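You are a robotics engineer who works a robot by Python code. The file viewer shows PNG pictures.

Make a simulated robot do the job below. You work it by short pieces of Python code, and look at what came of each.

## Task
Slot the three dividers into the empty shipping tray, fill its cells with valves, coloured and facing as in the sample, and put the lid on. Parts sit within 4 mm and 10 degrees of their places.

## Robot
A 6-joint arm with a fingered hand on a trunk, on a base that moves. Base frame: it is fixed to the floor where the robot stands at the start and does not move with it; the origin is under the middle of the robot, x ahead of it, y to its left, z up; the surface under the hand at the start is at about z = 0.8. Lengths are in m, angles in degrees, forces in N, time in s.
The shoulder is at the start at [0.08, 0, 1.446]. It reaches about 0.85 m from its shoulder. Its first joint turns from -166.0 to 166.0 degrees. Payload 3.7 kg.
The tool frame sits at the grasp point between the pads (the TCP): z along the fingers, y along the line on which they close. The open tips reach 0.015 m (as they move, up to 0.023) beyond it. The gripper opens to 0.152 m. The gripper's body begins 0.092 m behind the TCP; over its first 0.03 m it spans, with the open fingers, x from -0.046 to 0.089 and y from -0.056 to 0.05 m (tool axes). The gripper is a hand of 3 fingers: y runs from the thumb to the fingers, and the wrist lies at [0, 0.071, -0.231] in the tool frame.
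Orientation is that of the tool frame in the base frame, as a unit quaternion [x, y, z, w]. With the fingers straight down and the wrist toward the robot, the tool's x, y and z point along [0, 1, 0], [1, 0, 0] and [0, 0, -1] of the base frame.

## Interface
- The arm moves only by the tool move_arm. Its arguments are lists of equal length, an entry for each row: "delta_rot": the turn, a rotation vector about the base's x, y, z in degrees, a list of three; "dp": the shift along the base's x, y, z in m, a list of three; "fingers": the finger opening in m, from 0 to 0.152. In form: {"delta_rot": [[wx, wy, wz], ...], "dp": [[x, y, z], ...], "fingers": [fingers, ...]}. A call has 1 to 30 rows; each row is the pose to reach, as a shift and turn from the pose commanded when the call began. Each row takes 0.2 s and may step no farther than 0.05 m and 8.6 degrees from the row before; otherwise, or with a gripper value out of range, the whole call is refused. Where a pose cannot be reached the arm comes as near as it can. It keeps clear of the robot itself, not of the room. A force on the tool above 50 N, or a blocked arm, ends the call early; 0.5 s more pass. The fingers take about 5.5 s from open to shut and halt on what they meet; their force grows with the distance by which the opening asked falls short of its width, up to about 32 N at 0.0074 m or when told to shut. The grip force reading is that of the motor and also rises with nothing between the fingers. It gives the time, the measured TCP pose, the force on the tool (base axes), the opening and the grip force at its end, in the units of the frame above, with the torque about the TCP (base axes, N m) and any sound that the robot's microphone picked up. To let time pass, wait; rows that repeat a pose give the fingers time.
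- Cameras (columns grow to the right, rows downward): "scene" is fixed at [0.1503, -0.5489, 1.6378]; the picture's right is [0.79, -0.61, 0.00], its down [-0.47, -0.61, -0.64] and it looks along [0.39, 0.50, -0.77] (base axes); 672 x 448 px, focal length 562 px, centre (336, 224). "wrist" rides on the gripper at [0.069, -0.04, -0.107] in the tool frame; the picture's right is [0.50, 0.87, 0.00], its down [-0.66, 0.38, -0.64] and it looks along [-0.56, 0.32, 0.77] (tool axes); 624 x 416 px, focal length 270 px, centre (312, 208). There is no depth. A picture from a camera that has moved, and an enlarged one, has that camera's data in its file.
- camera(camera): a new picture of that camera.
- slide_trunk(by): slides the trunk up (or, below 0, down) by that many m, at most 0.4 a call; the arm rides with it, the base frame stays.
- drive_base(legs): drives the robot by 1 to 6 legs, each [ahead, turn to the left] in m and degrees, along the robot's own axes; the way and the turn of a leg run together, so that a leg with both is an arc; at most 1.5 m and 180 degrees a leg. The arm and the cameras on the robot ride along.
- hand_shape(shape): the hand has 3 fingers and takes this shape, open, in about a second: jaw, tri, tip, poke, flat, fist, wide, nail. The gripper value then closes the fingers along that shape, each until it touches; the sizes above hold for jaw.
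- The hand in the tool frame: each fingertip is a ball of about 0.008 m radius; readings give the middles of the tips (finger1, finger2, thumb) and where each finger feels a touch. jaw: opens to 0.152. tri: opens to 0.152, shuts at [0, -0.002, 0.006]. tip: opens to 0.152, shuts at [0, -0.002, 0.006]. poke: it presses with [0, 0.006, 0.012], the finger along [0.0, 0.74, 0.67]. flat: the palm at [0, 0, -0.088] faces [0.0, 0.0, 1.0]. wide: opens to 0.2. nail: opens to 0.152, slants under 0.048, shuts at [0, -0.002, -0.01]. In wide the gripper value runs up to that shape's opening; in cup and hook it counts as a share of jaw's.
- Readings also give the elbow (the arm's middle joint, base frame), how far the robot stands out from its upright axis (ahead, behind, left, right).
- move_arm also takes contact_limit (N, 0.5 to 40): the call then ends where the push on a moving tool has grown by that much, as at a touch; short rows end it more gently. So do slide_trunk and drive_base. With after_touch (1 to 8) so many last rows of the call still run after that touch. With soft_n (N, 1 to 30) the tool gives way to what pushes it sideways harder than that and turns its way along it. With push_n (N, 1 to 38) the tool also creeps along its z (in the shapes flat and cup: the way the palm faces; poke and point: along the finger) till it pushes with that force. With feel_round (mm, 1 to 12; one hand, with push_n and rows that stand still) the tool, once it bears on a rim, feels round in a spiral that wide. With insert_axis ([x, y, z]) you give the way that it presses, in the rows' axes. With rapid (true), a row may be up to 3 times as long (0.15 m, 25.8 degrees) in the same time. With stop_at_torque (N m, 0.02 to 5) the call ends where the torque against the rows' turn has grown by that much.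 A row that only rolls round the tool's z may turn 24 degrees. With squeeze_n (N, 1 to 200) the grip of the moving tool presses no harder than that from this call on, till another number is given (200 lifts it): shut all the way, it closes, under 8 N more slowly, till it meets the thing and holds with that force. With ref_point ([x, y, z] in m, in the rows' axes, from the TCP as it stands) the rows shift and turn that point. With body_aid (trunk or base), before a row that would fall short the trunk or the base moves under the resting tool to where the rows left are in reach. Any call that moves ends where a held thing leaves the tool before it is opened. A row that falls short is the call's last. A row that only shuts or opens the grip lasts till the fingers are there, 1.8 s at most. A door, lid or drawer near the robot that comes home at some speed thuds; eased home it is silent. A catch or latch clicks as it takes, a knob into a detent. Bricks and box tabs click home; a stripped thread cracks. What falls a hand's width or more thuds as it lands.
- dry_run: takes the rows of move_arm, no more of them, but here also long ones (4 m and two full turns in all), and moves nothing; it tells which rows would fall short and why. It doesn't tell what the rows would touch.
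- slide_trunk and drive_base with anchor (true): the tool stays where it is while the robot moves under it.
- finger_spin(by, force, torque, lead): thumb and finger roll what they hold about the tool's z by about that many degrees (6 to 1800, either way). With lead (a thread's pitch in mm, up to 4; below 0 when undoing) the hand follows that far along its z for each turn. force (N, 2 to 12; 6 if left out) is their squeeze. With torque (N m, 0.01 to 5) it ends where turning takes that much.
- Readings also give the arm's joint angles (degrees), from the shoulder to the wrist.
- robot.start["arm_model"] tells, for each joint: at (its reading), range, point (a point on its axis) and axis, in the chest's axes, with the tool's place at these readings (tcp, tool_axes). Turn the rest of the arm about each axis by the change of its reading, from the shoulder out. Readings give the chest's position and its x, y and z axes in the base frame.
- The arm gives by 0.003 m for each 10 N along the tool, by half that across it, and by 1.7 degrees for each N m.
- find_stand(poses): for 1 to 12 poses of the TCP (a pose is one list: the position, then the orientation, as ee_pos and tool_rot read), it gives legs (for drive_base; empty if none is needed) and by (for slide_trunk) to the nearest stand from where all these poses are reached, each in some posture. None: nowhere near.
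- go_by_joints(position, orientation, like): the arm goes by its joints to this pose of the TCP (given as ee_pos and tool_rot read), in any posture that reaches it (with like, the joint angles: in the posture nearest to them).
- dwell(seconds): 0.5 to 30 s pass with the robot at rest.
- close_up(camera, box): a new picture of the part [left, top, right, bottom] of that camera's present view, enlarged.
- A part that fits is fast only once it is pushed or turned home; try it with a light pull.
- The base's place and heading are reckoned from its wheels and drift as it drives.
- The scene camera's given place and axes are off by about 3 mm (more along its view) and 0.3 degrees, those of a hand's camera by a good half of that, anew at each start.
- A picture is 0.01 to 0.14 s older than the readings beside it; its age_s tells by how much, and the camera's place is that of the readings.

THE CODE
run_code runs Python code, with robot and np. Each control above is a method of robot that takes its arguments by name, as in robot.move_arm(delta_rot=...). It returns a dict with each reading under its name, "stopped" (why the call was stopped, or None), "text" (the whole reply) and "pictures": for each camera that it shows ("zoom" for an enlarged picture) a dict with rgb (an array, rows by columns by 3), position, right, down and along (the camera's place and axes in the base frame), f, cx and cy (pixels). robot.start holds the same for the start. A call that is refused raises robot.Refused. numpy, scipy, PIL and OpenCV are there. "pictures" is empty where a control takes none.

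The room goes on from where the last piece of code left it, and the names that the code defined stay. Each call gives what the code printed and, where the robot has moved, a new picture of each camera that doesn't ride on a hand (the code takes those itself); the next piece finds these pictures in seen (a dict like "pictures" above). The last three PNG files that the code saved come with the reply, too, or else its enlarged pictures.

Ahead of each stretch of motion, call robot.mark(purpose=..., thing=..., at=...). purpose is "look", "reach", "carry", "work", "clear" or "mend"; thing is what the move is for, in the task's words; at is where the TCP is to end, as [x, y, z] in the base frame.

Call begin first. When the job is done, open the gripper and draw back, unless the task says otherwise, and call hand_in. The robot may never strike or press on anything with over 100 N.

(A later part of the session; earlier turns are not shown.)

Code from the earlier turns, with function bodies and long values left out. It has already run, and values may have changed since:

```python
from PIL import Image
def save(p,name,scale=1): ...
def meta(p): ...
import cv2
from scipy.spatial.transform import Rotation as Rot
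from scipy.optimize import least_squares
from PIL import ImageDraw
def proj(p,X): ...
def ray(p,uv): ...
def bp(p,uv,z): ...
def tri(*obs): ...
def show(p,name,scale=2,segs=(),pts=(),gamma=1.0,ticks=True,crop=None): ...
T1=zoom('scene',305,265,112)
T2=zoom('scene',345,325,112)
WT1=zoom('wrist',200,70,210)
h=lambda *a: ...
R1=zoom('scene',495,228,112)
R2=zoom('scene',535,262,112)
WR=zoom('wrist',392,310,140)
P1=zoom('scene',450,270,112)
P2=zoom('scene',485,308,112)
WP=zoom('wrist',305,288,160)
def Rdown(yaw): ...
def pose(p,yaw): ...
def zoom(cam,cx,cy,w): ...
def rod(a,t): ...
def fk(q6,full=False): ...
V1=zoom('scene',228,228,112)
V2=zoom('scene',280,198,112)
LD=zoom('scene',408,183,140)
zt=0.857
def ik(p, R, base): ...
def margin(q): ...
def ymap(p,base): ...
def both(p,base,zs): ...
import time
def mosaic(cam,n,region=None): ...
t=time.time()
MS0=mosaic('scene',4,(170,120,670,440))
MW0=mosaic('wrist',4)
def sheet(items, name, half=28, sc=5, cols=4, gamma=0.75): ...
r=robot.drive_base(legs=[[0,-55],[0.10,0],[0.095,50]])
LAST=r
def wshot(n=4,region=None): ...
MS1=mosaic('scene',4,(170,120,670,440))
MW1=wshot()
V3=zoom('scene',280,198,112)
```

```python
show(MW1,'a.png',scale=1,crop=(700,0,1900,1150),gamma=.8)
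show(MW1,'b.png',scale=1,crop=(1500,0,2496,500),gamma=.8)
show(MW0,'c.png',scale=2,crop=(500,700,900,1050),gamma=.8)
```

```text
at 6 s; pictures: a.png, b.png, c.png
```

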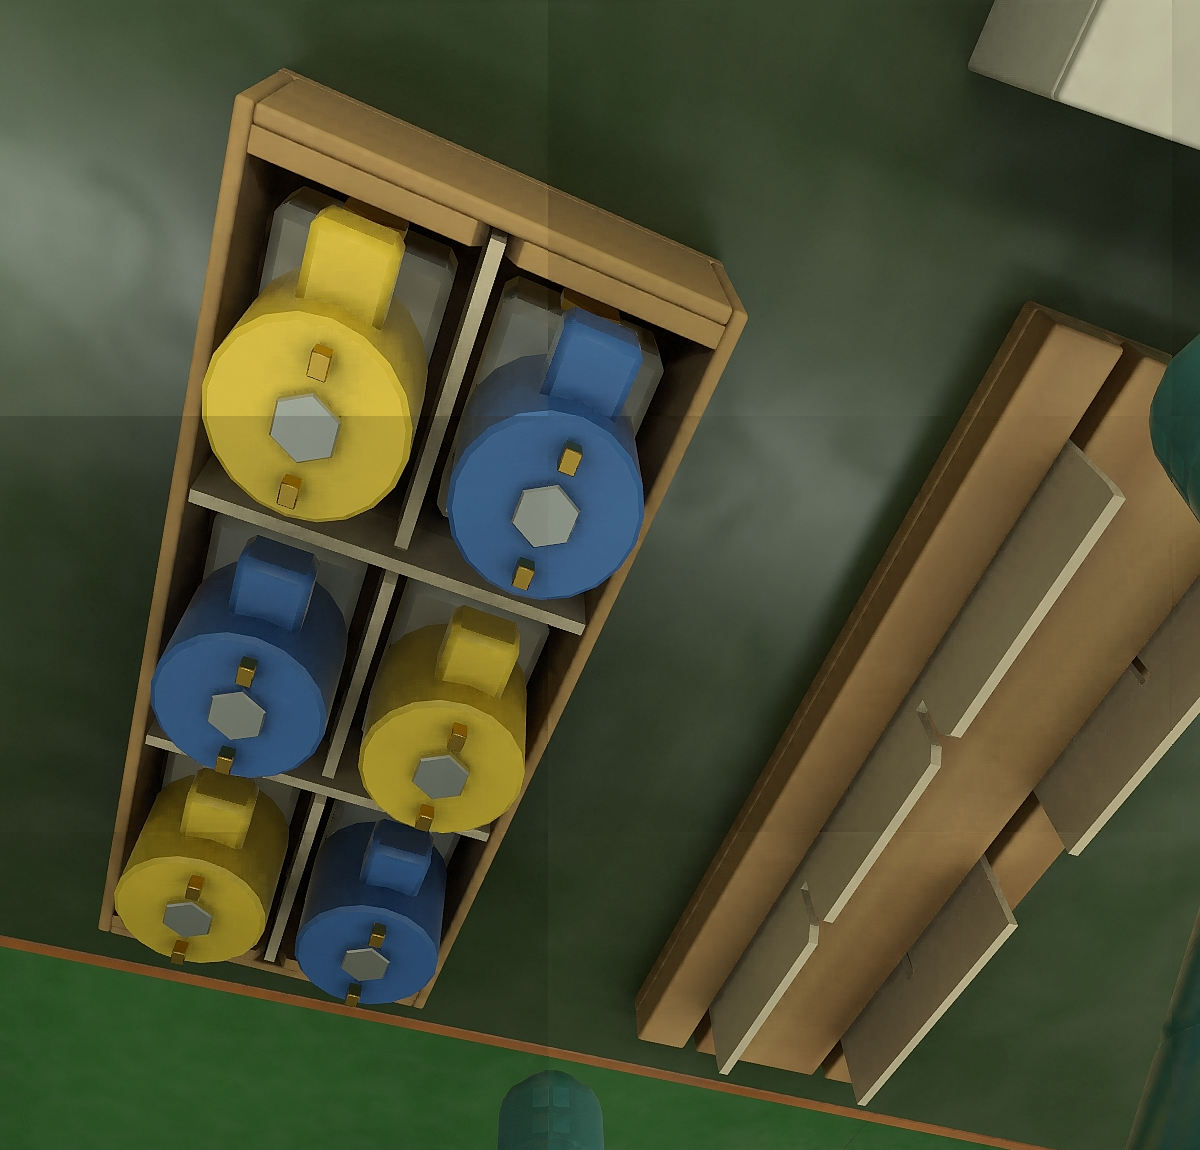

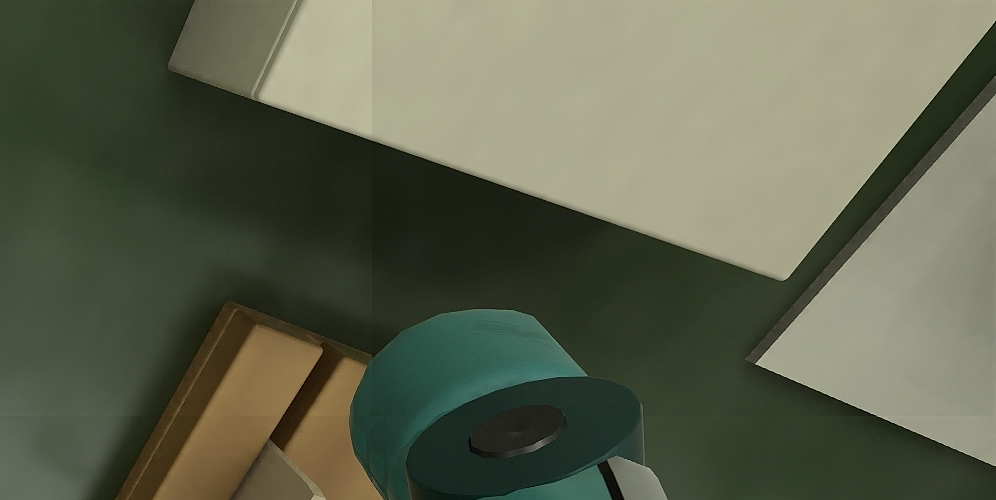

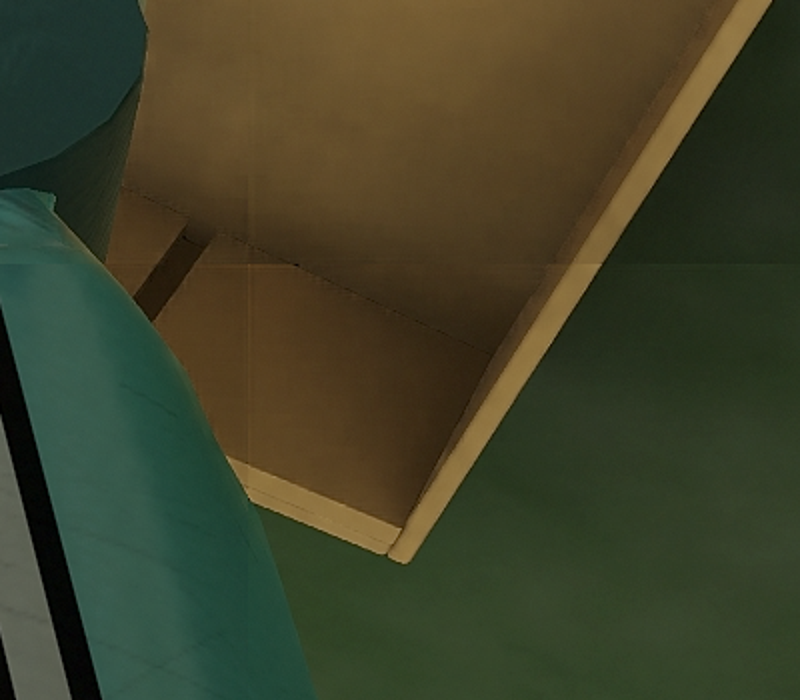

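```python
PAR={};PRI={};OBS=[];VIEW={}
def par(n,v,s=None):
    PAR[n]=np.atleast_1d(np.array(v,float))
    if s is not None:PRI[n]=(PAR[n].copy(),np.ones(len(PAR[n]))*np.array(s,float))
D2R=np.pi/180
par('sc',np.zeros(6),[.003,.003,.005,.3*D2R,.3*D2R,.3*D2R]);par('he',np.zeros(6),[.0017,.0017,.0025,.17*D2R,.17*D2R,.17*D2R])
par('base',np.zeros(3),[.006,.006,1*D2R]);par('fs',[0,0],.001)
par('z0',.8,.0015);par('td',[.189,.086,.038,.176,.009],.01)
par('t',[.449,-.1185,83*D2R],1);par('s',[.646,-.262,93*D2R],1)
par('L',[.772,-.253,97*D2R],1);par('S1',[.81,-.196,97*D2R],1);par('S2',[.823,-.3,97*D2R],1);par('dd',[.1815,.0795,.0298,.0085,.040],.01)
par('lid',[.739,-.014,99.8*D2R],1);par('ld',[.198,.095,.045],.01);par('hz',.057,.01)
def loc(o,u,v,z): 
    c,s=np.cos(o[2]),np.sin(o[2]);return np.array([o[0]+c*u+s*v,o[1]+s*u-c*v,z])
CS={'A':(1,-1),'B':(1,1),'C':(-1,1),'D':(-1,-1)}
def point(n,P=None):
    P=P or PAR;o,k=n.split('.');z0=P['z0'][0]
    if o[0] in 'ts':
        L,W,H,Li,gm=P['td'];a,b=CS[k[0]]
        if k[1:]=='g':return loc(P[o],a*Li/2,b*gm/2,z0+H)
        return loc(P[o],a*L/2,b*W/2,z0+(0 if k[1:]=='b' else H))
    if o=='lid':
        L,W,H=P['ld'];a,b=CS[k[0]];return loc(P[o],a*L/2,b*W/2,z0+(0 if k[1:]=='b' else H))
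    LL,SL,nn,nm,zd=P['dd']
    if o=='L':return loc(P[o],[LL/2,nn+nm/2,nn-nm/2,-nn+nm/2,-nn-nm/2,-LL/2][int(k)],0,z0+zd)
    if o in('S1','S2'):return loc(P[o],[SL/2,-SL/2][int(k)],0,z0+zd)
    if o=='h':return np.array([*P[n],z0+P['hz'][0]])
    if o[0] in 'YB':return loc(P[o],{'h':0,'f':1,'r':-1}[k]*P['vd'][0],0,z0+P['vd'][1 if k=='h' else 2])
    return P[n]
def axes(p):
    M=np.array([p['right'],p['down'],p['along']],float).T;U,_,Vt=np.linalg.svd(M);return U@Vt
def rv(v): return cv2.Rodrigues(np.asarray(v,float))[0]
def campose(vn,P=None):
    P=P or PAR;o,R=VIEW[vn]
    c=P['sc'] if vn=='scene' else P['he']
    o=o+R@c[:3];R=R@rv(c[3:])
    if vn!='scene':o=o+P['v_'+vn][:3];R=rv(P['v_'+vn][3:])@R
    if vn in('scene','w0'):
        b=P['base'];Rz=rv([0,0,b[2]]);c0=np.array([.13,-.13,0]);o=Rz@(o-c0)+c0+[b[0],b[1],0];R=Rz@R
    return o,R
def addview(vn,p):
    VIEW[vn]=(np.array(p['position'],float),axes(p))
    if vn!='scene':par('v_'+vn,np.zeros(6),[.0003]*3+[.06*D2R]*3)
def cal(p,vn):
    if vn not in VIEW:addview(vn,p)
    o,R=campose(vn);q=dict(p);q.update(position=o,right=R[:,0],down=R[:,1],along=R[:,2],f=p['f']*(1+PAR['fs'][0 if vn=='scene' else 1]));return q
def obs(vn,p,d,scale=1,off=(0,0),s=1.0):
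    if vn not in VIEW:addview(vn,p)
    for n,uv in d.items():
        uv=np.array(uv)/scale+off
        OBS.append((vn,n,np.array([(uv[0]-p['cx'])/p['f'],(uv[1]-p['cy'])/p['f']]),s*(1.8 if n.split('.')[1] in('A','B','C','D','Ab','Bb','Cb','Db') else 1)*(0.00028 if vn=='scene' else 0.001)))
def solve(verbose=True):
    keys=list(PAR);sz=np.cumsum([0]+[len(PAR[k]) for k in keys])
    un=lambda x:{k:x[sz[i]:sz[i+1]] for i,k in enumerate(keys)}
    def res(x):
        P=un(x);C={v:campose(v,P) for v in VIEW};out=[];cache={}
        for vn,n,uv,s in OBS:
            if n not in cache:cache[n]=point(n,P)
            o,R=C[vn];d=(cache[n]-o)@R;out.append((d[:2]/d[2]*(1+P['fs'][0 if vn=='scene' else 1])-uv)/s)
        for k,(m,s) in PRI.items():out.append((P[k]-m)/s)
        return np.concatenate(out)
    sol=least_squares(res,np.concatenate([PAR[k] for k in keys]),x_scale=.001,loss='soft_l1',f_scale=2.5,max_nfev=40)
    PAR.update({k:v.copy() for k,v in un(sol.x).items()})
    sd=un(np.sqrt(np.diag(np.linalg.pinv(sol.jac.T@sol.jac))))
    e=sol.fun[:2*len(OBS)].reshape(-1,2);print('rms',np.sqrt((e**2).mean()).round(2),[(o[0],o[1],x.round(1)) for o,x in zip(OBS,e) if np.abs(x).max()>2.2])
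    for k in (keys if verbose is True else verbose):
        if k.startswith('h.'):continue
        v=PAR[k]*1000;s=sd[k]*1000
        if len(v)==6:v[3:]*=.0573;s[3:]*=.0573
        elif len(v)==3 and k not in('ld','vd') and '.' not in k:v[2]*=.057296;s[2]*=.0573
        print(k,v.round(2),'+-',s.round(2))
obs('scene',T1,{'t.A':(284,368),'t.B':(797,130),'t.Ag':(536,288),'t.Bg':(589,266)},2)
obs('scene',T2,{'t.C':(1002,357),'t.D':(452,655),'t.Db':(456,785),'t.Cb':(991,496),'t.Dg':(682,478),'t.Cg':(731,451)},2)
obs('w0',WT1,{'t.A':(276,71),'t.B':(1030,608),'t.Ab':(436,42),'t.Bb':(1064,516),'t.Ag':(630,395),'t.Bg':(699,440)},2)
obs('w0',MW0,{'t.C':(408,566)},2,(500,700))
obs('scene',R1,{'L.0':(371,288),'L.1':(674,488),'L.2':(718,521),'L.3':(1007,712),'L.4':(1055,747),'S1.0':(538,132),'S1.1':(963,408)},2)
obs('scene',R2,{'L.5':(912,566),'S2.0':(621,90),'S2.1':(1088,391)},2)
obs('w0',WR,{'L.0':(779,295),'L.1':(562,475),'L.2':(534,497),'L.3':(372,632),'L.4':(346,653),'S1.0':(1032,357),'S1.1':(716,587),'S2.0':(631,650)},2)
obs('w1',MW1,{'L.0':(1120,497),'L.1':(954,736),'L.2':(935,763),'L.3':(829,920),'L.4':(814,942),'L.5':(724,1073),'S1.1':(1073,854),'S2.0':(1013,924),'S2.1':(862,1104),
 'h.0':(305,427),'h.1':(546,516),'h.2':(237,716),'h.3':(440,776),'h.4':(187,918),'h.5':(365,964),'s.A':(235,94),'s.B':(749,317),'s.Ab':(284,67),'s.Bb':(723,262),'s.C':(423,1008),'s.D':(98,930)},1,(700,0))
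obs('w1',MW1,{'lid.Db':(167,70),'lid.D':(257,101),'lid.C':(786,282),'p.card':(755,364)},1,(1500,0))
obs('scene',R1,{'p.card':(455,6)},2);par('p.card',[.81,-.12,.802],1)
obs('scene',P1,{'h.0':(466,344),'h.1':(662,190),'h.2':(785,608),'h.3':(981,444),'s.A':(158,349),'s.B':(555,45),'s.Ab':(134,499)},2)
obs('scene',P2,{'h.4':(705,433),'h.5':(900,259),'s.D':(768,777),'s.C':(1165,405)},2)
obs('w0',WP,{'h.2':(420,644),'h.4':(295,791),'s.A':(546,175),'s.B':(1050,334),'s.D':(141,737),'s.Bb':(1021,147)},2)
for i,(p,uv) in enumerate([(P1,(466,344)),(P1,(662,190)),(P1,(785,608)),(P1,(981,444)),(P2,(705,433)),(P2,(900,259))]):par('h.%d'%i,bp(p,h(*uv),.857)[:2],1)
obs('scene',LD,{'lid.D':(913,738),'lid.C':(1190,474),'lid.B':(435,27),'lid.Db':(886,880),'lid.Cb':(1155,622)},2)
obs('w0',MW0,{'lid.Ab':(842,126),'lid.A':(992,198),'lid.Db':(322,760),'lid.D':(358,875)},1,(1248,200))
par('vd',[.011,.057,.0595],[.001,.0015,.0015])
for n,p,hx,a,b in [('Y1',V1,(358,238),(398,270),(314,193)),('B1',V1,(726,133),(790,98),(659,152)),('B2',V1,(888,519),(825,484),(948,541)),('B3',V2,(621,587),(550,570),(691,589)),('Y2',V2,(410,113),(430,150),(389,61)),('Y3',V3,(947,293),(938,238),(955,336))]:
    c=bp(p,h(*hx),zt);d=bp(p,h(*a),zt)-bp(p,h(*b),zt);par(n,[c[0],c[1],np.arctan2(d[1],d[0])],1)
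    obs('scene',p,{n+'.h':hx,n+'.f':a,n+'.r':b},2)
solve()
```

```text
rms 0.43 []
sc [ 1.22 -0.39  1.27 -0.12 -0.03  0.41] +- [2.25 1.92 4.52 0.09 0.12 0.13]
he [-0.35  0.2  -1.64 -0.05  0.04  0.01] +- [1.6  1.45 1.77 0.08 0.12 0.12]
base [-2.77 -4.52  0.04] +- [0.93 1.4  0.11]
fs [ 0.02 -0.25] +- [0.99 0.97]
z0 [799.49] +- [1.31]
td [189.48  86.12  37.76 176.33   8.  ] +- [0.92 0.44 0.4  0.87 0.18]
t [ 445.45 -123.43   82.88] +- [1.86 1.9  0.17]
s [ 643.37 -267.62   93.21] +- [1.73 1.81 0.17]
L [ 769.32 -258.39   96.56] +- [1.89 1.89 0.18]
S1 [ 808.01 -201.8    96.54] +- [2.   1.94 0.31]
S2 [ 819.87 -304.96   96.79] +- [2.05 1.97 0.29]
dd [180.38  79.13  29.61   8.18  39.77] +- [0.89 0.43 0.17 0.2  0.43]
lid [734.96 -20.55  99.66] +- [1.94 2.14 0.19]
ld [198.07  94.51  43.92] +- [0.97 0.62 0.44]
hz [57.66] +- [0.45]
v_w0 [-0.02 -0.01 -0.02  0.02  0.01  0.01] +- [0.3  0.3  0.26 0.05 0.05 0.06]
v_w1 [ 0.01  0.01  0.04 -0.02 -0.01 -0.  ] +- [0.3  0.3  0.26 0.05 0.05 0.06]
p.card [ 843.05 -116.85  803.65] +- [2.39 2.07 1.75]
vd [11.01 57.41 59.09] +- [0.12 1.08 1.07]
Y1 [365.85 133.28 -83.7 ] +- [2.27 2.94 1.11]
B1 [421.6  117.14  -7.52] +- [2.14 2.85 1.44]
B2 [400.49  36.37 112.89] +- [2.08 2.54 1.17]
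B3 [474.16  51.31 132.02] +- [1.99 2.57 1.38]
Y2 [ 504.31  157.48 -105.29] +- [2.12 3.   1.15]
Y3 [549.46  70.61  61.4 ] +- [1.98 2.63 1.11]
at 6 s; pictures: none, as the robot has not moved
```

```python
from scipy.spatial.transform import Slerp
from scipy.interpolate import PchipInterpolator
FING=0.152
def cur(): return np.array(LAST['ee_pos']),Rot.from_quat(LAST['tool_rot'])
def basenow(cz=None):
    c=LAST['chest position'];a=LAST['chest axes'][0]
    return [c[0],c[1],np.degrees(np.arctan2(a[1],a[0])),c[2] if cz is None else cz]
def yawof(R):
    y=R.apply([0,1,0]);return np.degrees(np.arctan2(y[1],y[0]))
def rep(r):
    global LAST
    LAST={**LAST,**r};p,R=cur()
    print('t',r['time_s'],'p',p,'yaw %.1f'%yawof(R),'z',R.apply([0,0,1]).round(3),'F',r['wrist_force'],'T',r['torque'],'w',r['grip_width'],'gf',r['gripper_force'],'q',r.get('joint angles'),'chest',r['chest position'][2],'STOP',r['stopped'])
    known=('time_s','ee_pos','tool_rot','wrist_force','torque','grip_width','gripper_force','shape','fingertips','joint angles','elbow','trunk travel','robot x','stands out','chest')
    for l in r['text'].split('\n'):
        if l.strip() and not l.startswith(known):print('  >',l)
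    return r
def plan(wps,step=0.035,rstep=7.0,nmin=2,start=None,smooth=0.06):
    # wps: (pos,Rot or None,fingers or None); eased, corner-rounded rows
    p0,R0=start or cur();Ps=[p0];Rs=[R0];Fs=[FING]
    for p,R,f in wps:
        Ps.append(np.array(p,float));Rs.append(Rs[-1] if R is None else R);Fs.append(Fs[-1] if f is None else f)
    c=[max(np.linalg.norm(Ps[i+1]-Ps[i])/step,np.degrees((Rs[i+1]*Rs[i].inv()).magnitude())/rstep,1e-3) for i in range(len(wps))]
    s=np.concatenate([[0],np.cumsum(c)]);n=max(nmin,int(np.ceil(s[-1]+(2 if s[-1]>2 else 0))))
    w=np.minimum(1,np.minimum(np.arange(1,n+1),np.arange(n,0,-1))/3.);t=np.minimum(np.cumsum(w)/w.sum()*s[-1],s[-1])
    P=PchipInterpolator(s,np.array(Ps))(t);R=Slerp(s,Rot.concatenate(Rs))(t);F=np.interp(t,s,Fs)
    return P,R,F
def rows(P,R,F,ref=None):
    p0,R0=ref or cur()
    return dict(dp=(P-p0).tolist(),delta_rot=(R*R0.inv()).as_rotvec(degrees=True).tolist(),fingers=[float(x) for x in F])
def check(pl,cz=None):
    P,R,F=pl;qs=[]
    for p,r_ in zip(P,R):
        s=ik(p,r_.as_matrix(),basenow(cz));qs.append(s[0] if s else np.full(6,np.nan))
    qs=np.array(qs);print('rows',len(P),'min',qs.min(0).round(),'max',qs.max(0).round(),'maxstep',np.abs(np.diff(qs,axis=0)).max(0).round() if len(P)>1 else '','end',qs[-1].round());return qs
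def run(pl,**kw):
    global FING
    P,R,F=pl;ref=cur()
    for i in range(0,len(P),30):
        r=rep(robot.move_arm(**rows(P[i:i+30],R[i:i+30],F[i:i+30],ref),**kw));FING=float(F[i:i+30][-1])
        if r['stopped']:break
        j=min(i+29,len(P)-1);ref=(P[j],R[j])
    return r
def dry(pl): print(robot.dry_run(**rows(pl[0][:30],pl[1][:30],pl[2][:30]))['text'])
def q_at(p,yaw,cz=None):
    s=ik(p,Rdown(yaw).as_matrix(),basenow(cz));return s[0].round() if s else None
for cz in (1.31,1.29,1.27,1.25,1.23):
    print(cz,q_at([.715,-.25,.915],-113.4,cz),q_at([.7724,-.258,.834],-113.4,cz),'S1',q_at([.807,-.222,.84],-173.4,cz),q_at([.807,-.222,.89],-173.4,cz),'S2',q_at([.8145,-.285,.84],-173.4,cz))
pl=plan([([.715,-.25,.915],Rdown(-113.4),0.032)]);check(pl);dry(pl)
```

```text
1.31 [  15.   42.   71.   42. -105.  107.] None S1 [  4.  47.  44.  13. -53. 159.] [  4.  46.  56.  12. -64. 162.] S2 [ 11.  57.  22.  21. -43. 146.]
1.29 [  15.   43.   73.   42. -108.  109.] None S1 [  4.  46.  50.  13. -58. 160.] [  4.  47.  59.  12. -68. 163.] S2 [ 11.  54.  34.  19. -51. 150.]
1.27 [  15.   44.   75.   43. -110.  112.] [ 13.  57.  29.  40. -85.  91.] S1 [  4.  46.  54.  12. -62. 161.] [  4.  48.  62.  11. -71. 163.] S2 [ 11.  53.  40.  17. -57. 152.]
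1.25 [  15.   46.   76.   44. -112.  114.] [ 13.  56.  37.  40. -89.  95.] S1 [  4.  47.  57.  12. -66. 162.] [  4.  49.  64.  11. -74. 164.] S2 [ 11.  53.  45.  17. -61. 154.]
1.23 [  15.   47.   78.   45. -114.  116.] [ 13.  56.  42.  40. -93.  98.] S1 [  4.  47.  60.  11. -69. 163.] [  4.  50.  66.  11. -77. 165.] S2 [ 11.  53.  49.  16. -65. 155.]
rows 18 min [nan nan nan nan nan nan] max [nan nan nan nan nan nan] maxstep [nan nan nan nan nan nan] end [ 15.  42.  41.  40. -83.  87.]
would fall short: row 3, 4, 5, 6, 7, 8, 9, 10 (row 3: the arm is stretched; short by 0.004 m and 3.0 degrees; another posture of the arm reaches the last pose; with body_aid the robot looks for a place from which the rows are in reach)
fingertips at the last pose, as now bent (base frame): [[0.766, -0.318, 0.909], [0.632, -0.26, 0.909], [0.749, -0.173, 0.91]]
at 6 s; pictures: scene
```

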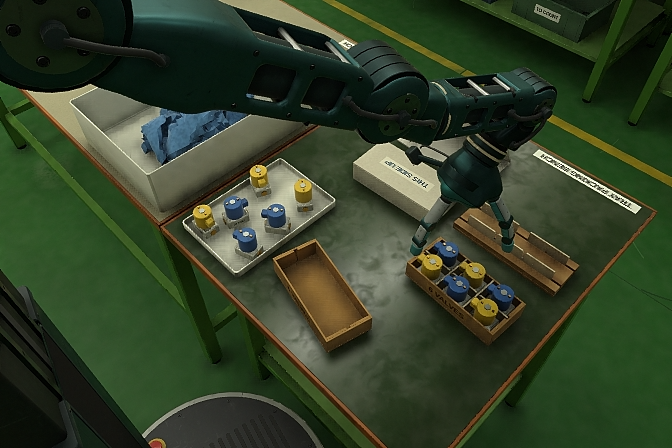

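```python
def fkw(q,base):
    p,R=fk(q);Rb=rv([0,0,base[2]*D2R]);return Rb@p+[base[0],base[1],base[3]],Rot.from_matrix(Rb@R)
P,R,F=plan([([.72,-.25,.915],Rdown(-113.4),0.032)])
p0,R0=cur();s=np.array([(r_*R0.inv()).magnitude() for r_ in R]);s/=s[-1]
P=p0+(P[-1]-p0)*(s**2)[:,None]
pl=(P,R,F);qs=check(pl);print(qs[:,[2,4]].T.round());d=robot.dry_run(**rows(*pl));print(d['text'])
if 'would fall short' not in d['text']:
    robot.mark(purpose='reach',thing='long divider',at=[0.772,-0.258,0.834])
    run(pl)
```

```text
rows 18 min [   3.   43.   25.   -1. -115.   -1.] max [ 15.  50.  38.  41. -81.  86.] maxstep [1. 1. 1. 4. 4. 6.] end [ 15.  44.  37.  41. -81.  86.]
[[  25.   25.   25.   26.   27.   28.   29.   30.   32.   33.   34.   36.   36.   37.   38.   38.   38.   37.]
 [-115. -115. -115. -114. -113. -113. -111. -110. -108. -105. -103. -100.  -97.  -93.  -89.  -85.  -83.  -81.]]
every row is in reach
fingertips at the last pose, as now bent (base frame): [[0.771, -0.318, 0.909], [0.637, -0.26, 0.909], [0.754, -0.173, 0.91]]
t 10.1 p [ 0.7202 -0.2509  0.9139] yaw -113.5 z [-0.002  0.002 -1.   ] F [0.5, -0.4, 0.4] T [0.02, 0.01, 0.0] w 0.0319 gf 0.0 q [14.8, 43.7, 0.0, 36.7, 40.7, -80.9, 86.2] chest 1.4451 STOP None
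  > joints allow a turn about the tool's z of: [70.0, -10.0]
at 10 s; pictures: scene
```

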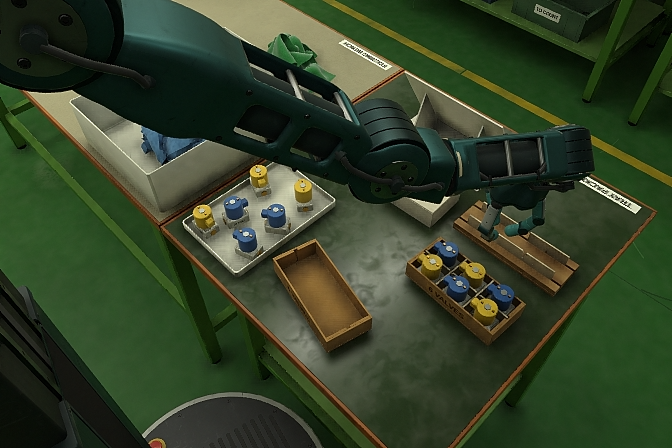

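```python
print(LAST['fingertips'])
MW2=wshot();addview('w2',MW2)
ALLP=lambda:sorted({o[1] for o in OBS})
def vis(p,names): return [point(n) for n in names if (point(n)-p['position'])@p['along']>0.02]
c=cal(MW2,'w2');show(c,'a.png',scale=.6,gamma=.8,pts=vis(c,ALLP()))
z=zoom('scene',515,215,112);show(z,'b.png',gamma=.7)
```

```text
[[0.0149, 0.0097, 0.0029], [-0.0147, 0.0084, 0.0034], [-0.0005, -0.02, 0.0044]]
at 10 s; pictures: a.png, b.png
```

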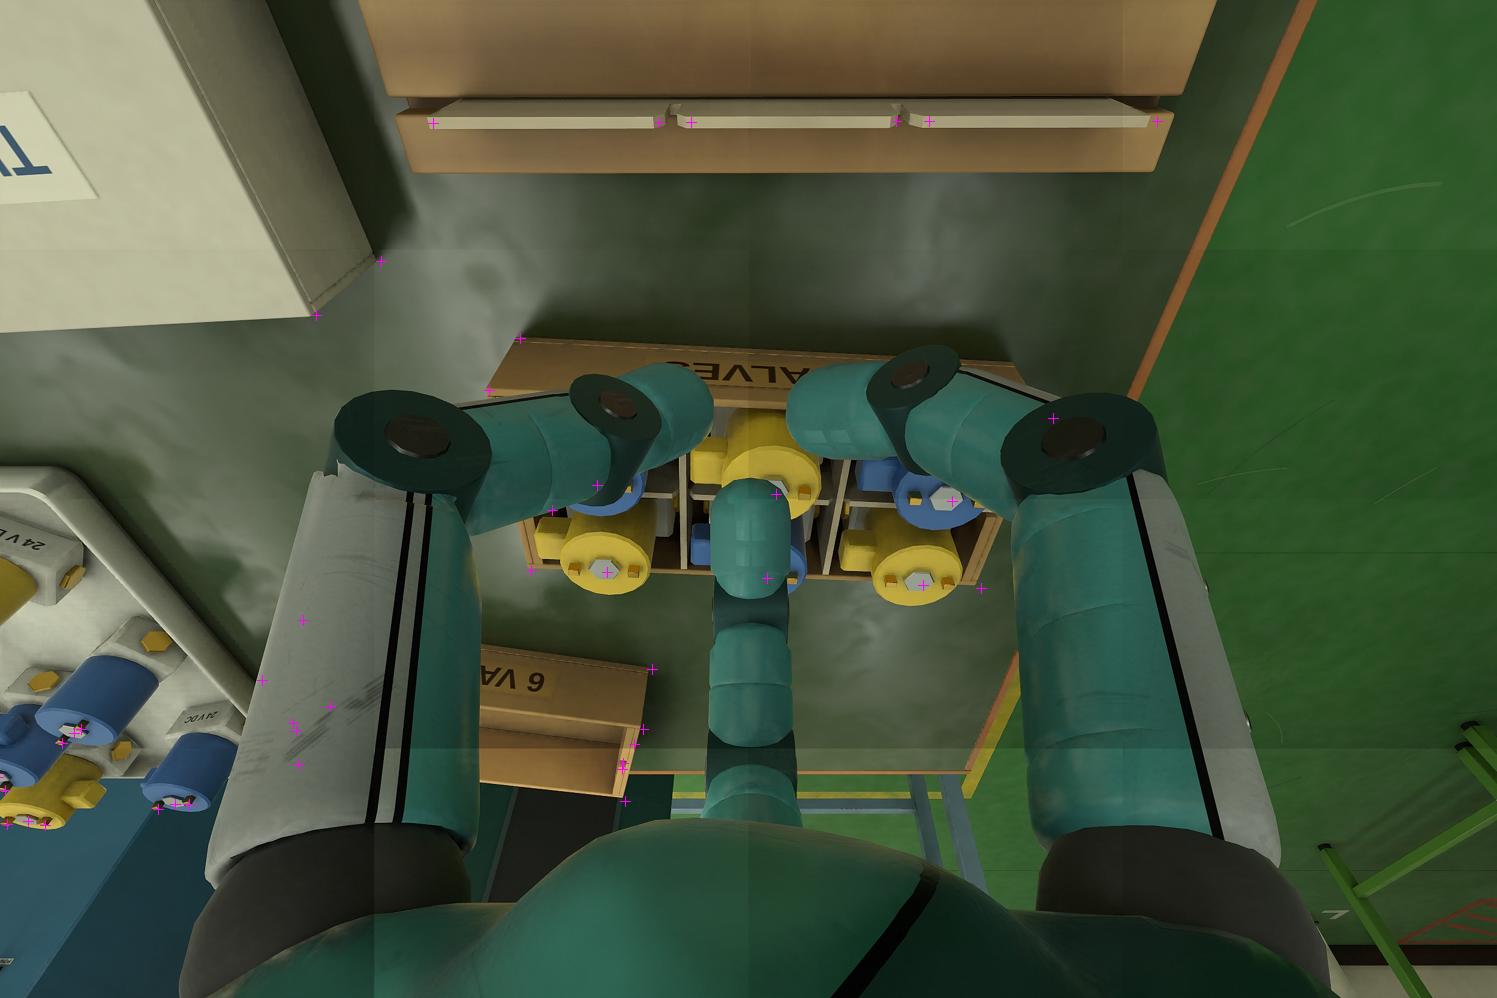

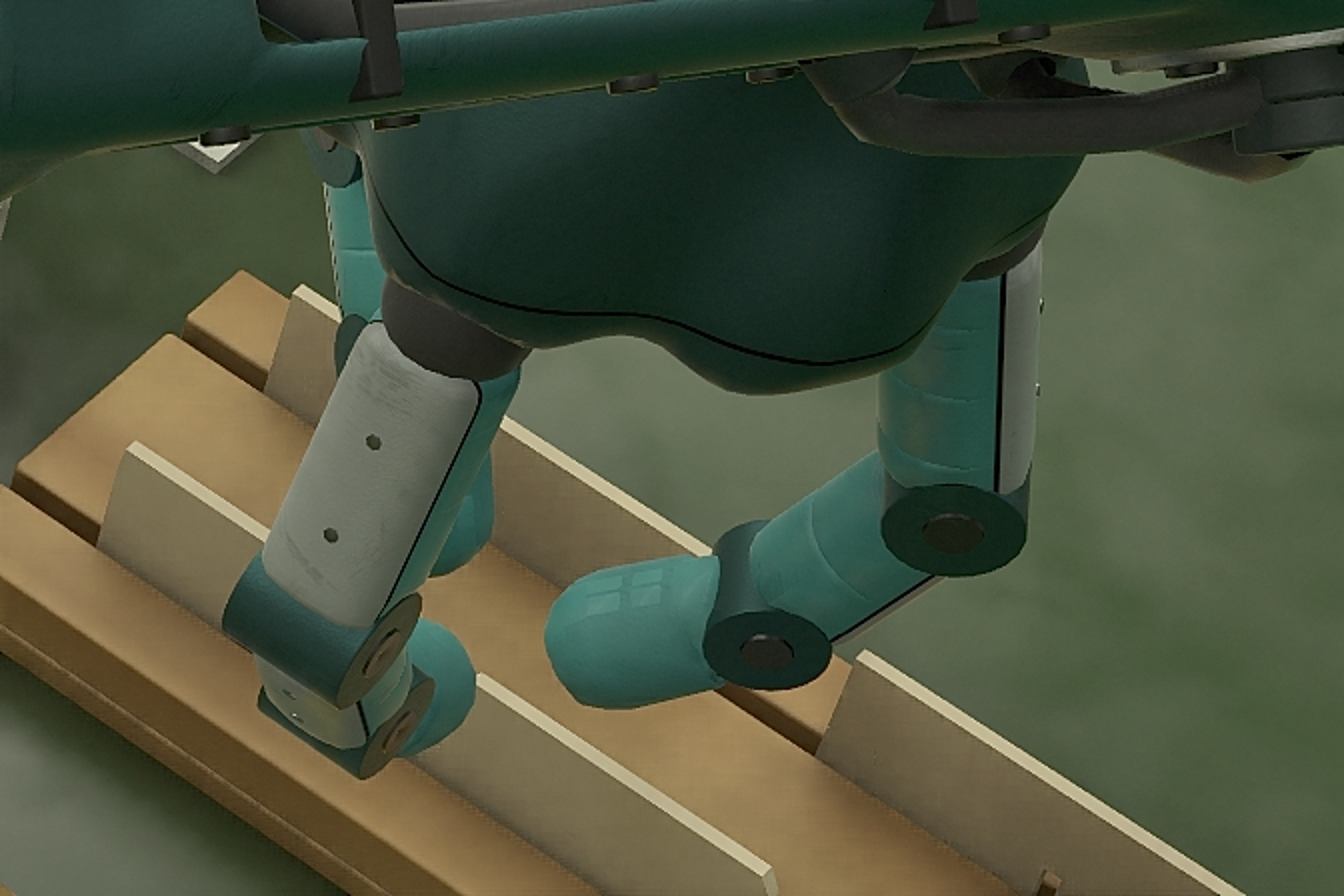

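```python
def ask(m,vn,names,fn='a.png',**kw):
    c=cal(m,vn);it=[(n,m,proj(c,point(n))) for n in names];bk=sheet(it,fn,**kw)
    def put(d,s=1.0):obs(vn,m,{n:bk(names.index(n),*xy) for n,xy in d.items()},s=s)
    return put
put=ask(MW2,'w2',['L.0','L.1','L.2','L.3','L.4','L.5','h.0','h.4','h.5','lid.D','lid.Db','s.Bb','s.D','t.Cb','t.D','B3.h'])
def totool(X,m):return Rot.from_quat(m['quat']).inv().apply(np.asarray(X)-m['tcp'])
def fplane(c,m,uv,az,off):
    o=totool(c['position'],m);d=Rot.from_quat(m['quat']).inv().apply(ray(c,np.array(uv,float)))
    e=np.array([np.cos(az*D2R),np.sin(az*D2R),0]);n=np.array([-e[1],e[0],0]);s=np.sign(o@n)
    X=o+d*((s*off-o@n)/(d@n));return (np.array([X@e,X[2]])*1000).round(1)
c=cal(MW2,'w2');cs=cal(z,'scene')
for off in (.008,.009):
    print('f1 wrist',fplane(c,MW2,(909/.6,372/.6),30,off),fplane(c,MW2,(1072/.6,435/.6),30,off),'scene',fplane(cs,MW2,h(766,654),30,off),fplane(cs,MW2,h(952,534),30,off))
    print('th wrist',fplane(c,MW2,(618/.6,403/.6),-90,off),fplane(c,MW2,(418/.6,435/.6),-90,off))
    c0=dict(MW0);print('open f1',fplane(c0,MW0,(1248+769,200+229),30,off),fplane(c0,MW0,(1248+856,200+489),30,off))
```

```text
f1 wrist [ 38.1 -11.7] [ 53.8 -41.9] scene [39.1 -7.1] [ 55.4 -37.9]
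th wrist [ 28.4 -13.6] [ 51.7 -40.2]
open f1 [ 79.6 -14. ] [ 68.7 -46.7]
f1 wrist [ 38.2 -13.3] [ 53.6 -43. ] scene [38.9 -8.2] [ 55.2 -39. ]
th wrist [ 28.6 -15.2] [ 51.4 -41.3]
open f1 [ 79.  -15.5] [ 68.2 -47.7]
at 10 s; pictures: a.png
```

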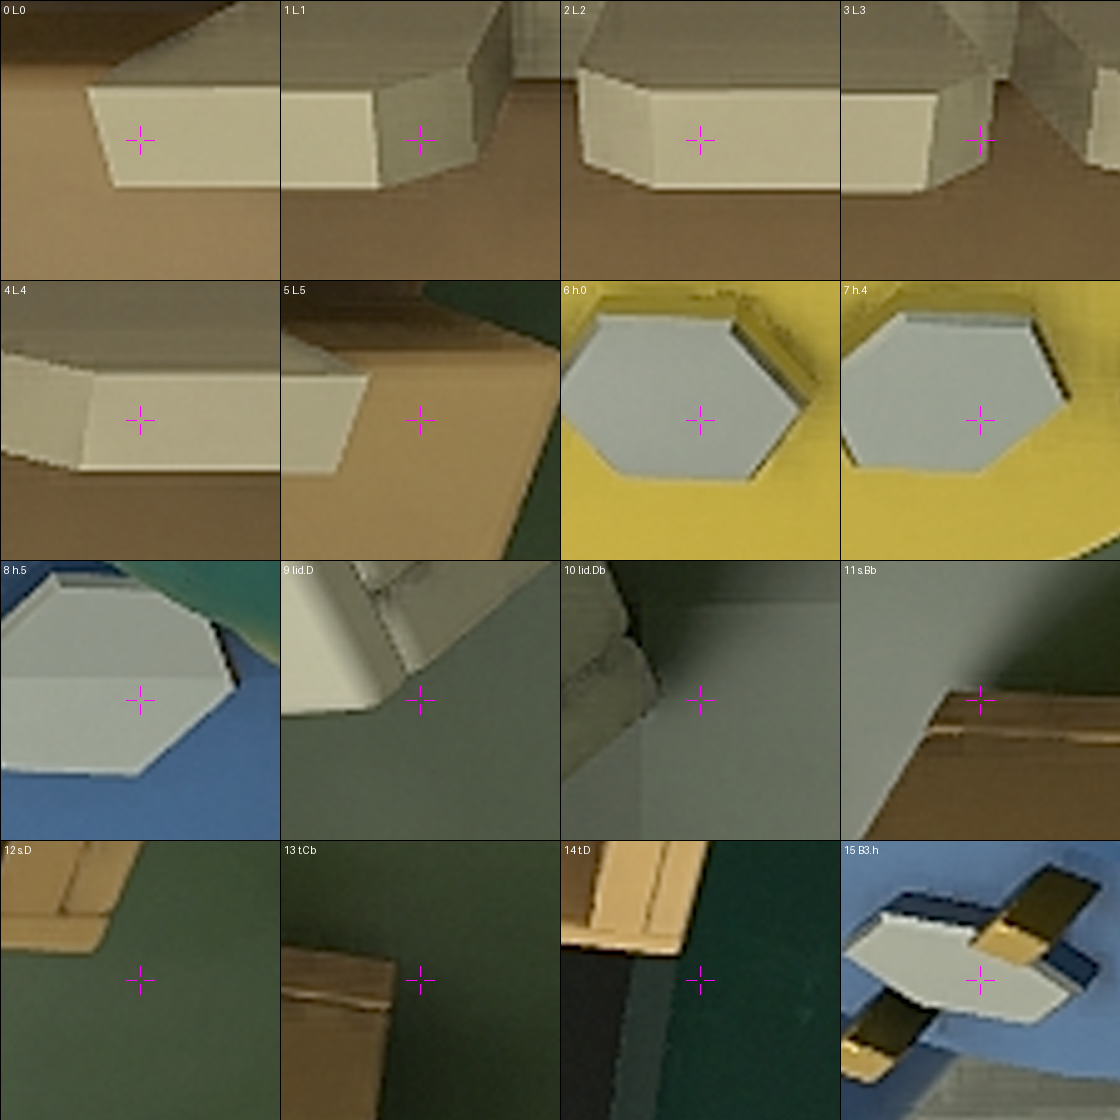

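```python
put({'L.0':(101,137),'L.1':(377,140),'L.2':(652,141),'L.3':(933,142),'L.4':(86,422),'L.5':(352,424),'h.0':(676,401),'h.4':(944,396),'h.5':(98,680),'lid.D':(395,702),'lid.Db':(667,700),'s.Bb':(946,687),'s.D':(98,954),'t.Cb':(399,959),'t.D':(682,957),'B3.h':(960,970)})
solve(['he','base','z0','td','t','L','S1','S2','dd','v_w1','v_w2'])
robot.mark(purpose='reach',thing='long divider',at=[0.772,-0.258,0.838])
rep(robot.slide_trunk(by=-0.18,anchor=True));
```

```text
rms 0.43 []
he [-0.08 -0.16 -2.43 -0.09  0.1   0.05] +- [0.5  0.83 1.25 0.06 0.11 0.11]
base [-2.85 -4.32  0.04] +- [0.92 1.26 0.09]
z0 [799.52] +- [1.27]
td [189.64  86.2   37.61 176.52   8.01] +- [0.88 0.43 0.34 0.83 0.18]
t [ 445.43 -122.55   82.89] +- [1.16 0.91 0.16]
L [ 769.48 -257.63   96.51] +- [0.53 0.4  0.15]
S1 [ 808.26 -201.01   96.52] +- [0.72 0.54 0.3 ]
S2 [ 820.09 -304.24   96.76] +- [0.78 0.56 0.28]
dd [180.44  79.19  29.66   8.1   39.85] +- [0.84 0.42 0.15 0.13 0.34]
v_w1 [ 0.    0.02 -0.21 -0.    0.01 -0.02] +- [0.3  0.3  0.24 0.05 0.05 0.05]
v_w2 [ 0.01 -0.01  0.53 -0.05  0.07  0.01] +- [0.3  0.3  0.27 0.06 0.06 0.05]
t 13.2 p [ 0.7214 -0.2518  0.9166] yaw -113.4 z [ 0.001  0.004 -1.   ] F [0.1, 0.3, 0.1] T [0.03, -0.04, -0.01] w 0.0317 gf 0.1 q [14.8, 45.3, 0.0, 73.6, 43.2, -109.9, 111.6] chest 1.266 STOP None
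at 13 s; pictures: scene
```

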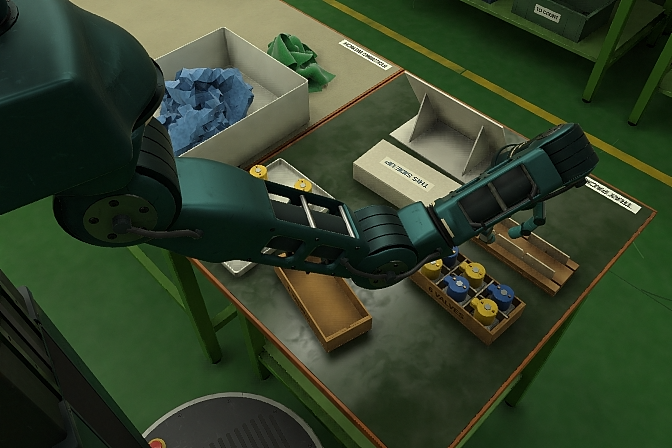

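```python
dirv=lambda a:np.array([np.cos(a*D2R),np.sin(a*D2R),0])
UP=np.array([0,0,1.])
yL=PAR['L'][2]/D2R-90
g=np.array([*PAR['L'][:2],0.8382])+0.0035*dirv(yL)
pl=plan([(g+UP*0.03,Rdown(yL-120),0.038),(g,None,None)],step=0.018);check(pl)
d=robot.dry_run(**rows(*pl));print(d['text'])
if 'would fall short' not in d['text']:
    run(pl);print(LAST['fingertips'],g)
    MW3=wshot(4,(60,100,560,310));c=cal(MW3,'w3');show(c,'a.png',scale=.8,crop=(400,400,2100,1200),gamma=.8,pts=vis(c,ALLP()))
    show(zoom('scene',510,245,112),'b.png',gamma=.7)
```

```text
rows 8 min [  13.   47.   33.   40. -108.   93.] max [ 15.  56.  70.  43. -87. 110.] maxstep [0. 3. 8. 1. 4. 3.] end [ 13.  56.  33.  40. -87.  93.]
every row is in reach
fingertips at the last pose, as now bent (base frame): [[0.786, -0.276, 0.831], [0.748, -0.259, 0.831], [0.782, -0.235, 0.831]]
t 15.3 p [ 0.7721 -0.2566  0.8381] yaw -113.5 z [ 0.002 -0.    -1.   ] F [0.3, 0.0, -0.8] T [-0.03, -0.01, 0.0] w 0.0374 gf 0.0 q [13.3, 55.6, 0.0, 34.5, 39.9, -87.3, 93.3] chest 1.2661 STOP None
  > joints allow a turn about the tool's z of: [70.0, 0.0]
[[0.0235, 0.0139, 0.0057], [-0.0219, 0.0139, 0.0067], [0.0004, -0.0269, 0.0058]] [ 0.773  -0.2572  0.8382]
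at 15 s; pictures: scene, a.png, b.png
```

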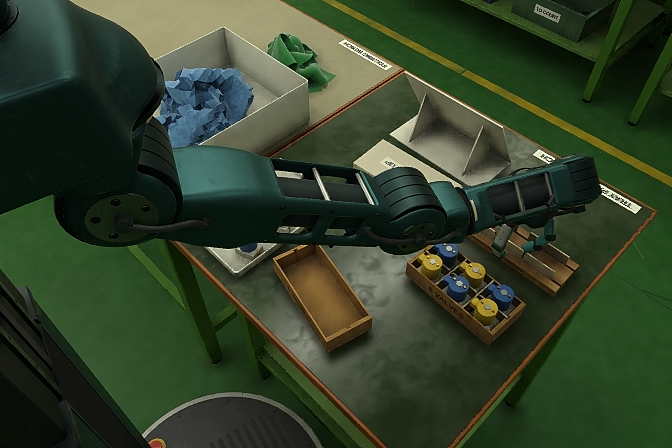

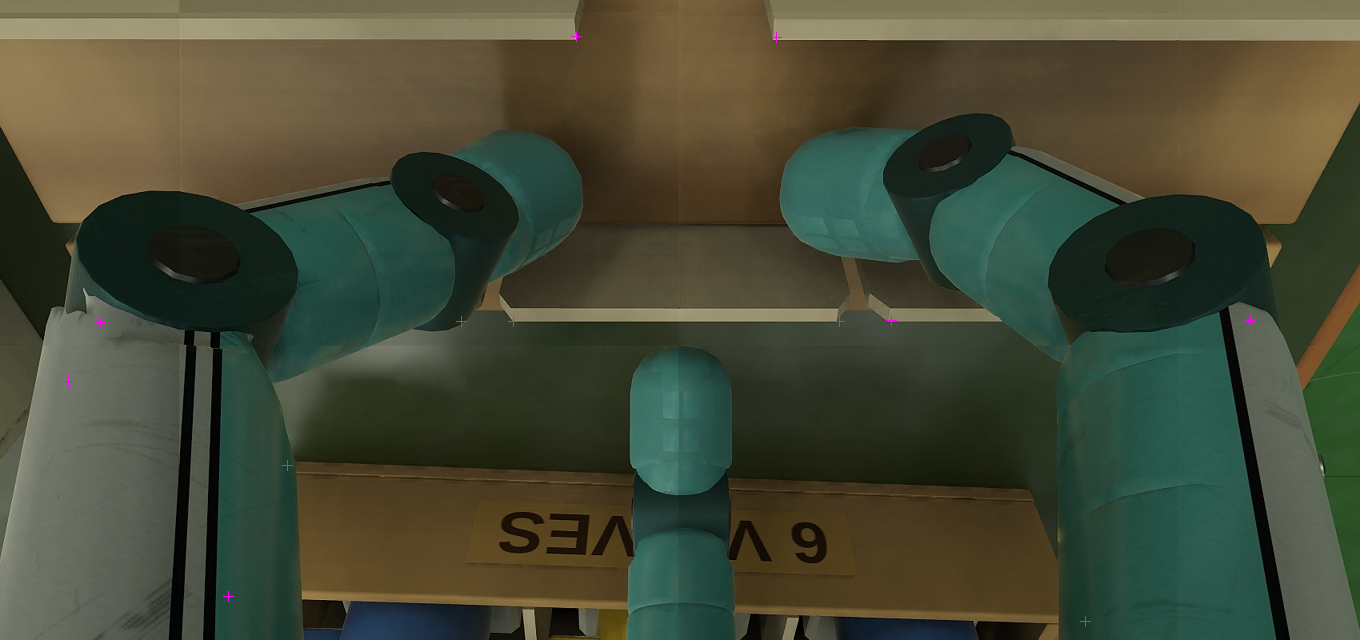

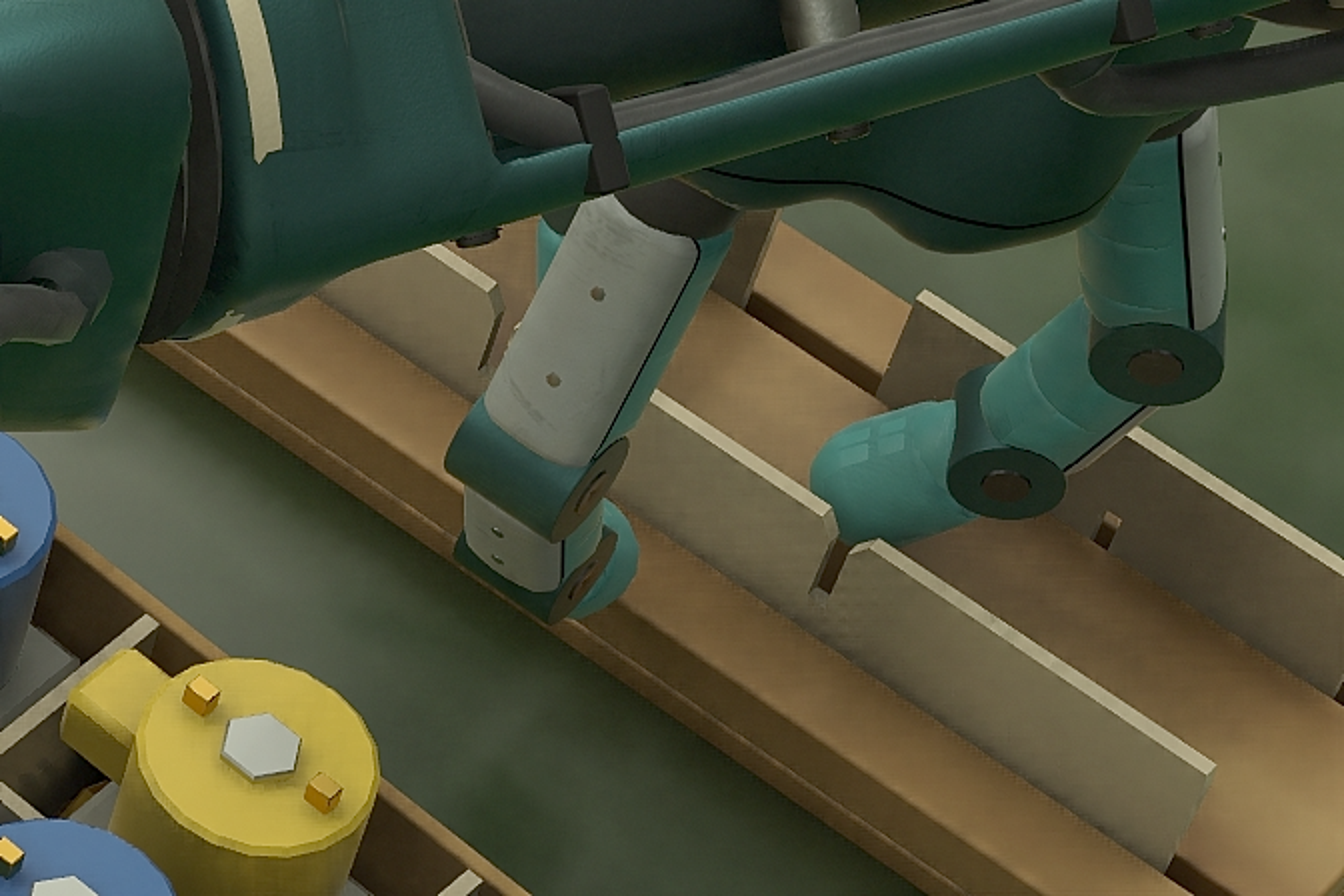

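```python
def grip(f,n=1,**kw):
    global FING
    r=rep(robot.move_arm(dp=[[0,0,0]]*n,delta_rot=[[0,0,0]]*n,fingers=[f]*n,**kw));FING=f;print('tips',r['fingertips']);return r
grip(0.0,squeeze_n=8)
MW4=wshot(4,(60,100,560,310));c=cal(MW4,'w4');show(c,'a.png',scale=.8,crop=(400,400,2100,1200),gamma=.8,pts=vis(c,ALLP()))
show(zoom('scene',510,245,112),'b.png',gamma=.7)
```

```text
t 17.1 p [ 0.7719 -0.2567  0.8377] yaw -113.5 z [ 0.002 -0.    -1.   ] F [0.5, -0.1, 0.5] T [0.01, 0.0, 0.0] w 0.0003 gf 8.4 q [13.3, 55.6, 0.0, 34.4, 39.9, -87.2, 93.3] chest 1.2661 STOP None
  > mean force: [-0.04, -0.09, 0.12]
  > touch: [[0.0021, 0.0027, 0.0051], [-0.0041, 0.0025, 0.0072], [-0.0024, -0.0037, 0.0052]]
  > joints allow a turn about the tool's z of: [70.0, 0.0]
tips [[0.0069, 0.0035, 0.0057], [-0.0092, 0.0049, 0.0071], [-0.0003, -0.0076, 0.0063]]
at 17 s; pictures: scene, a.png, b.png
```

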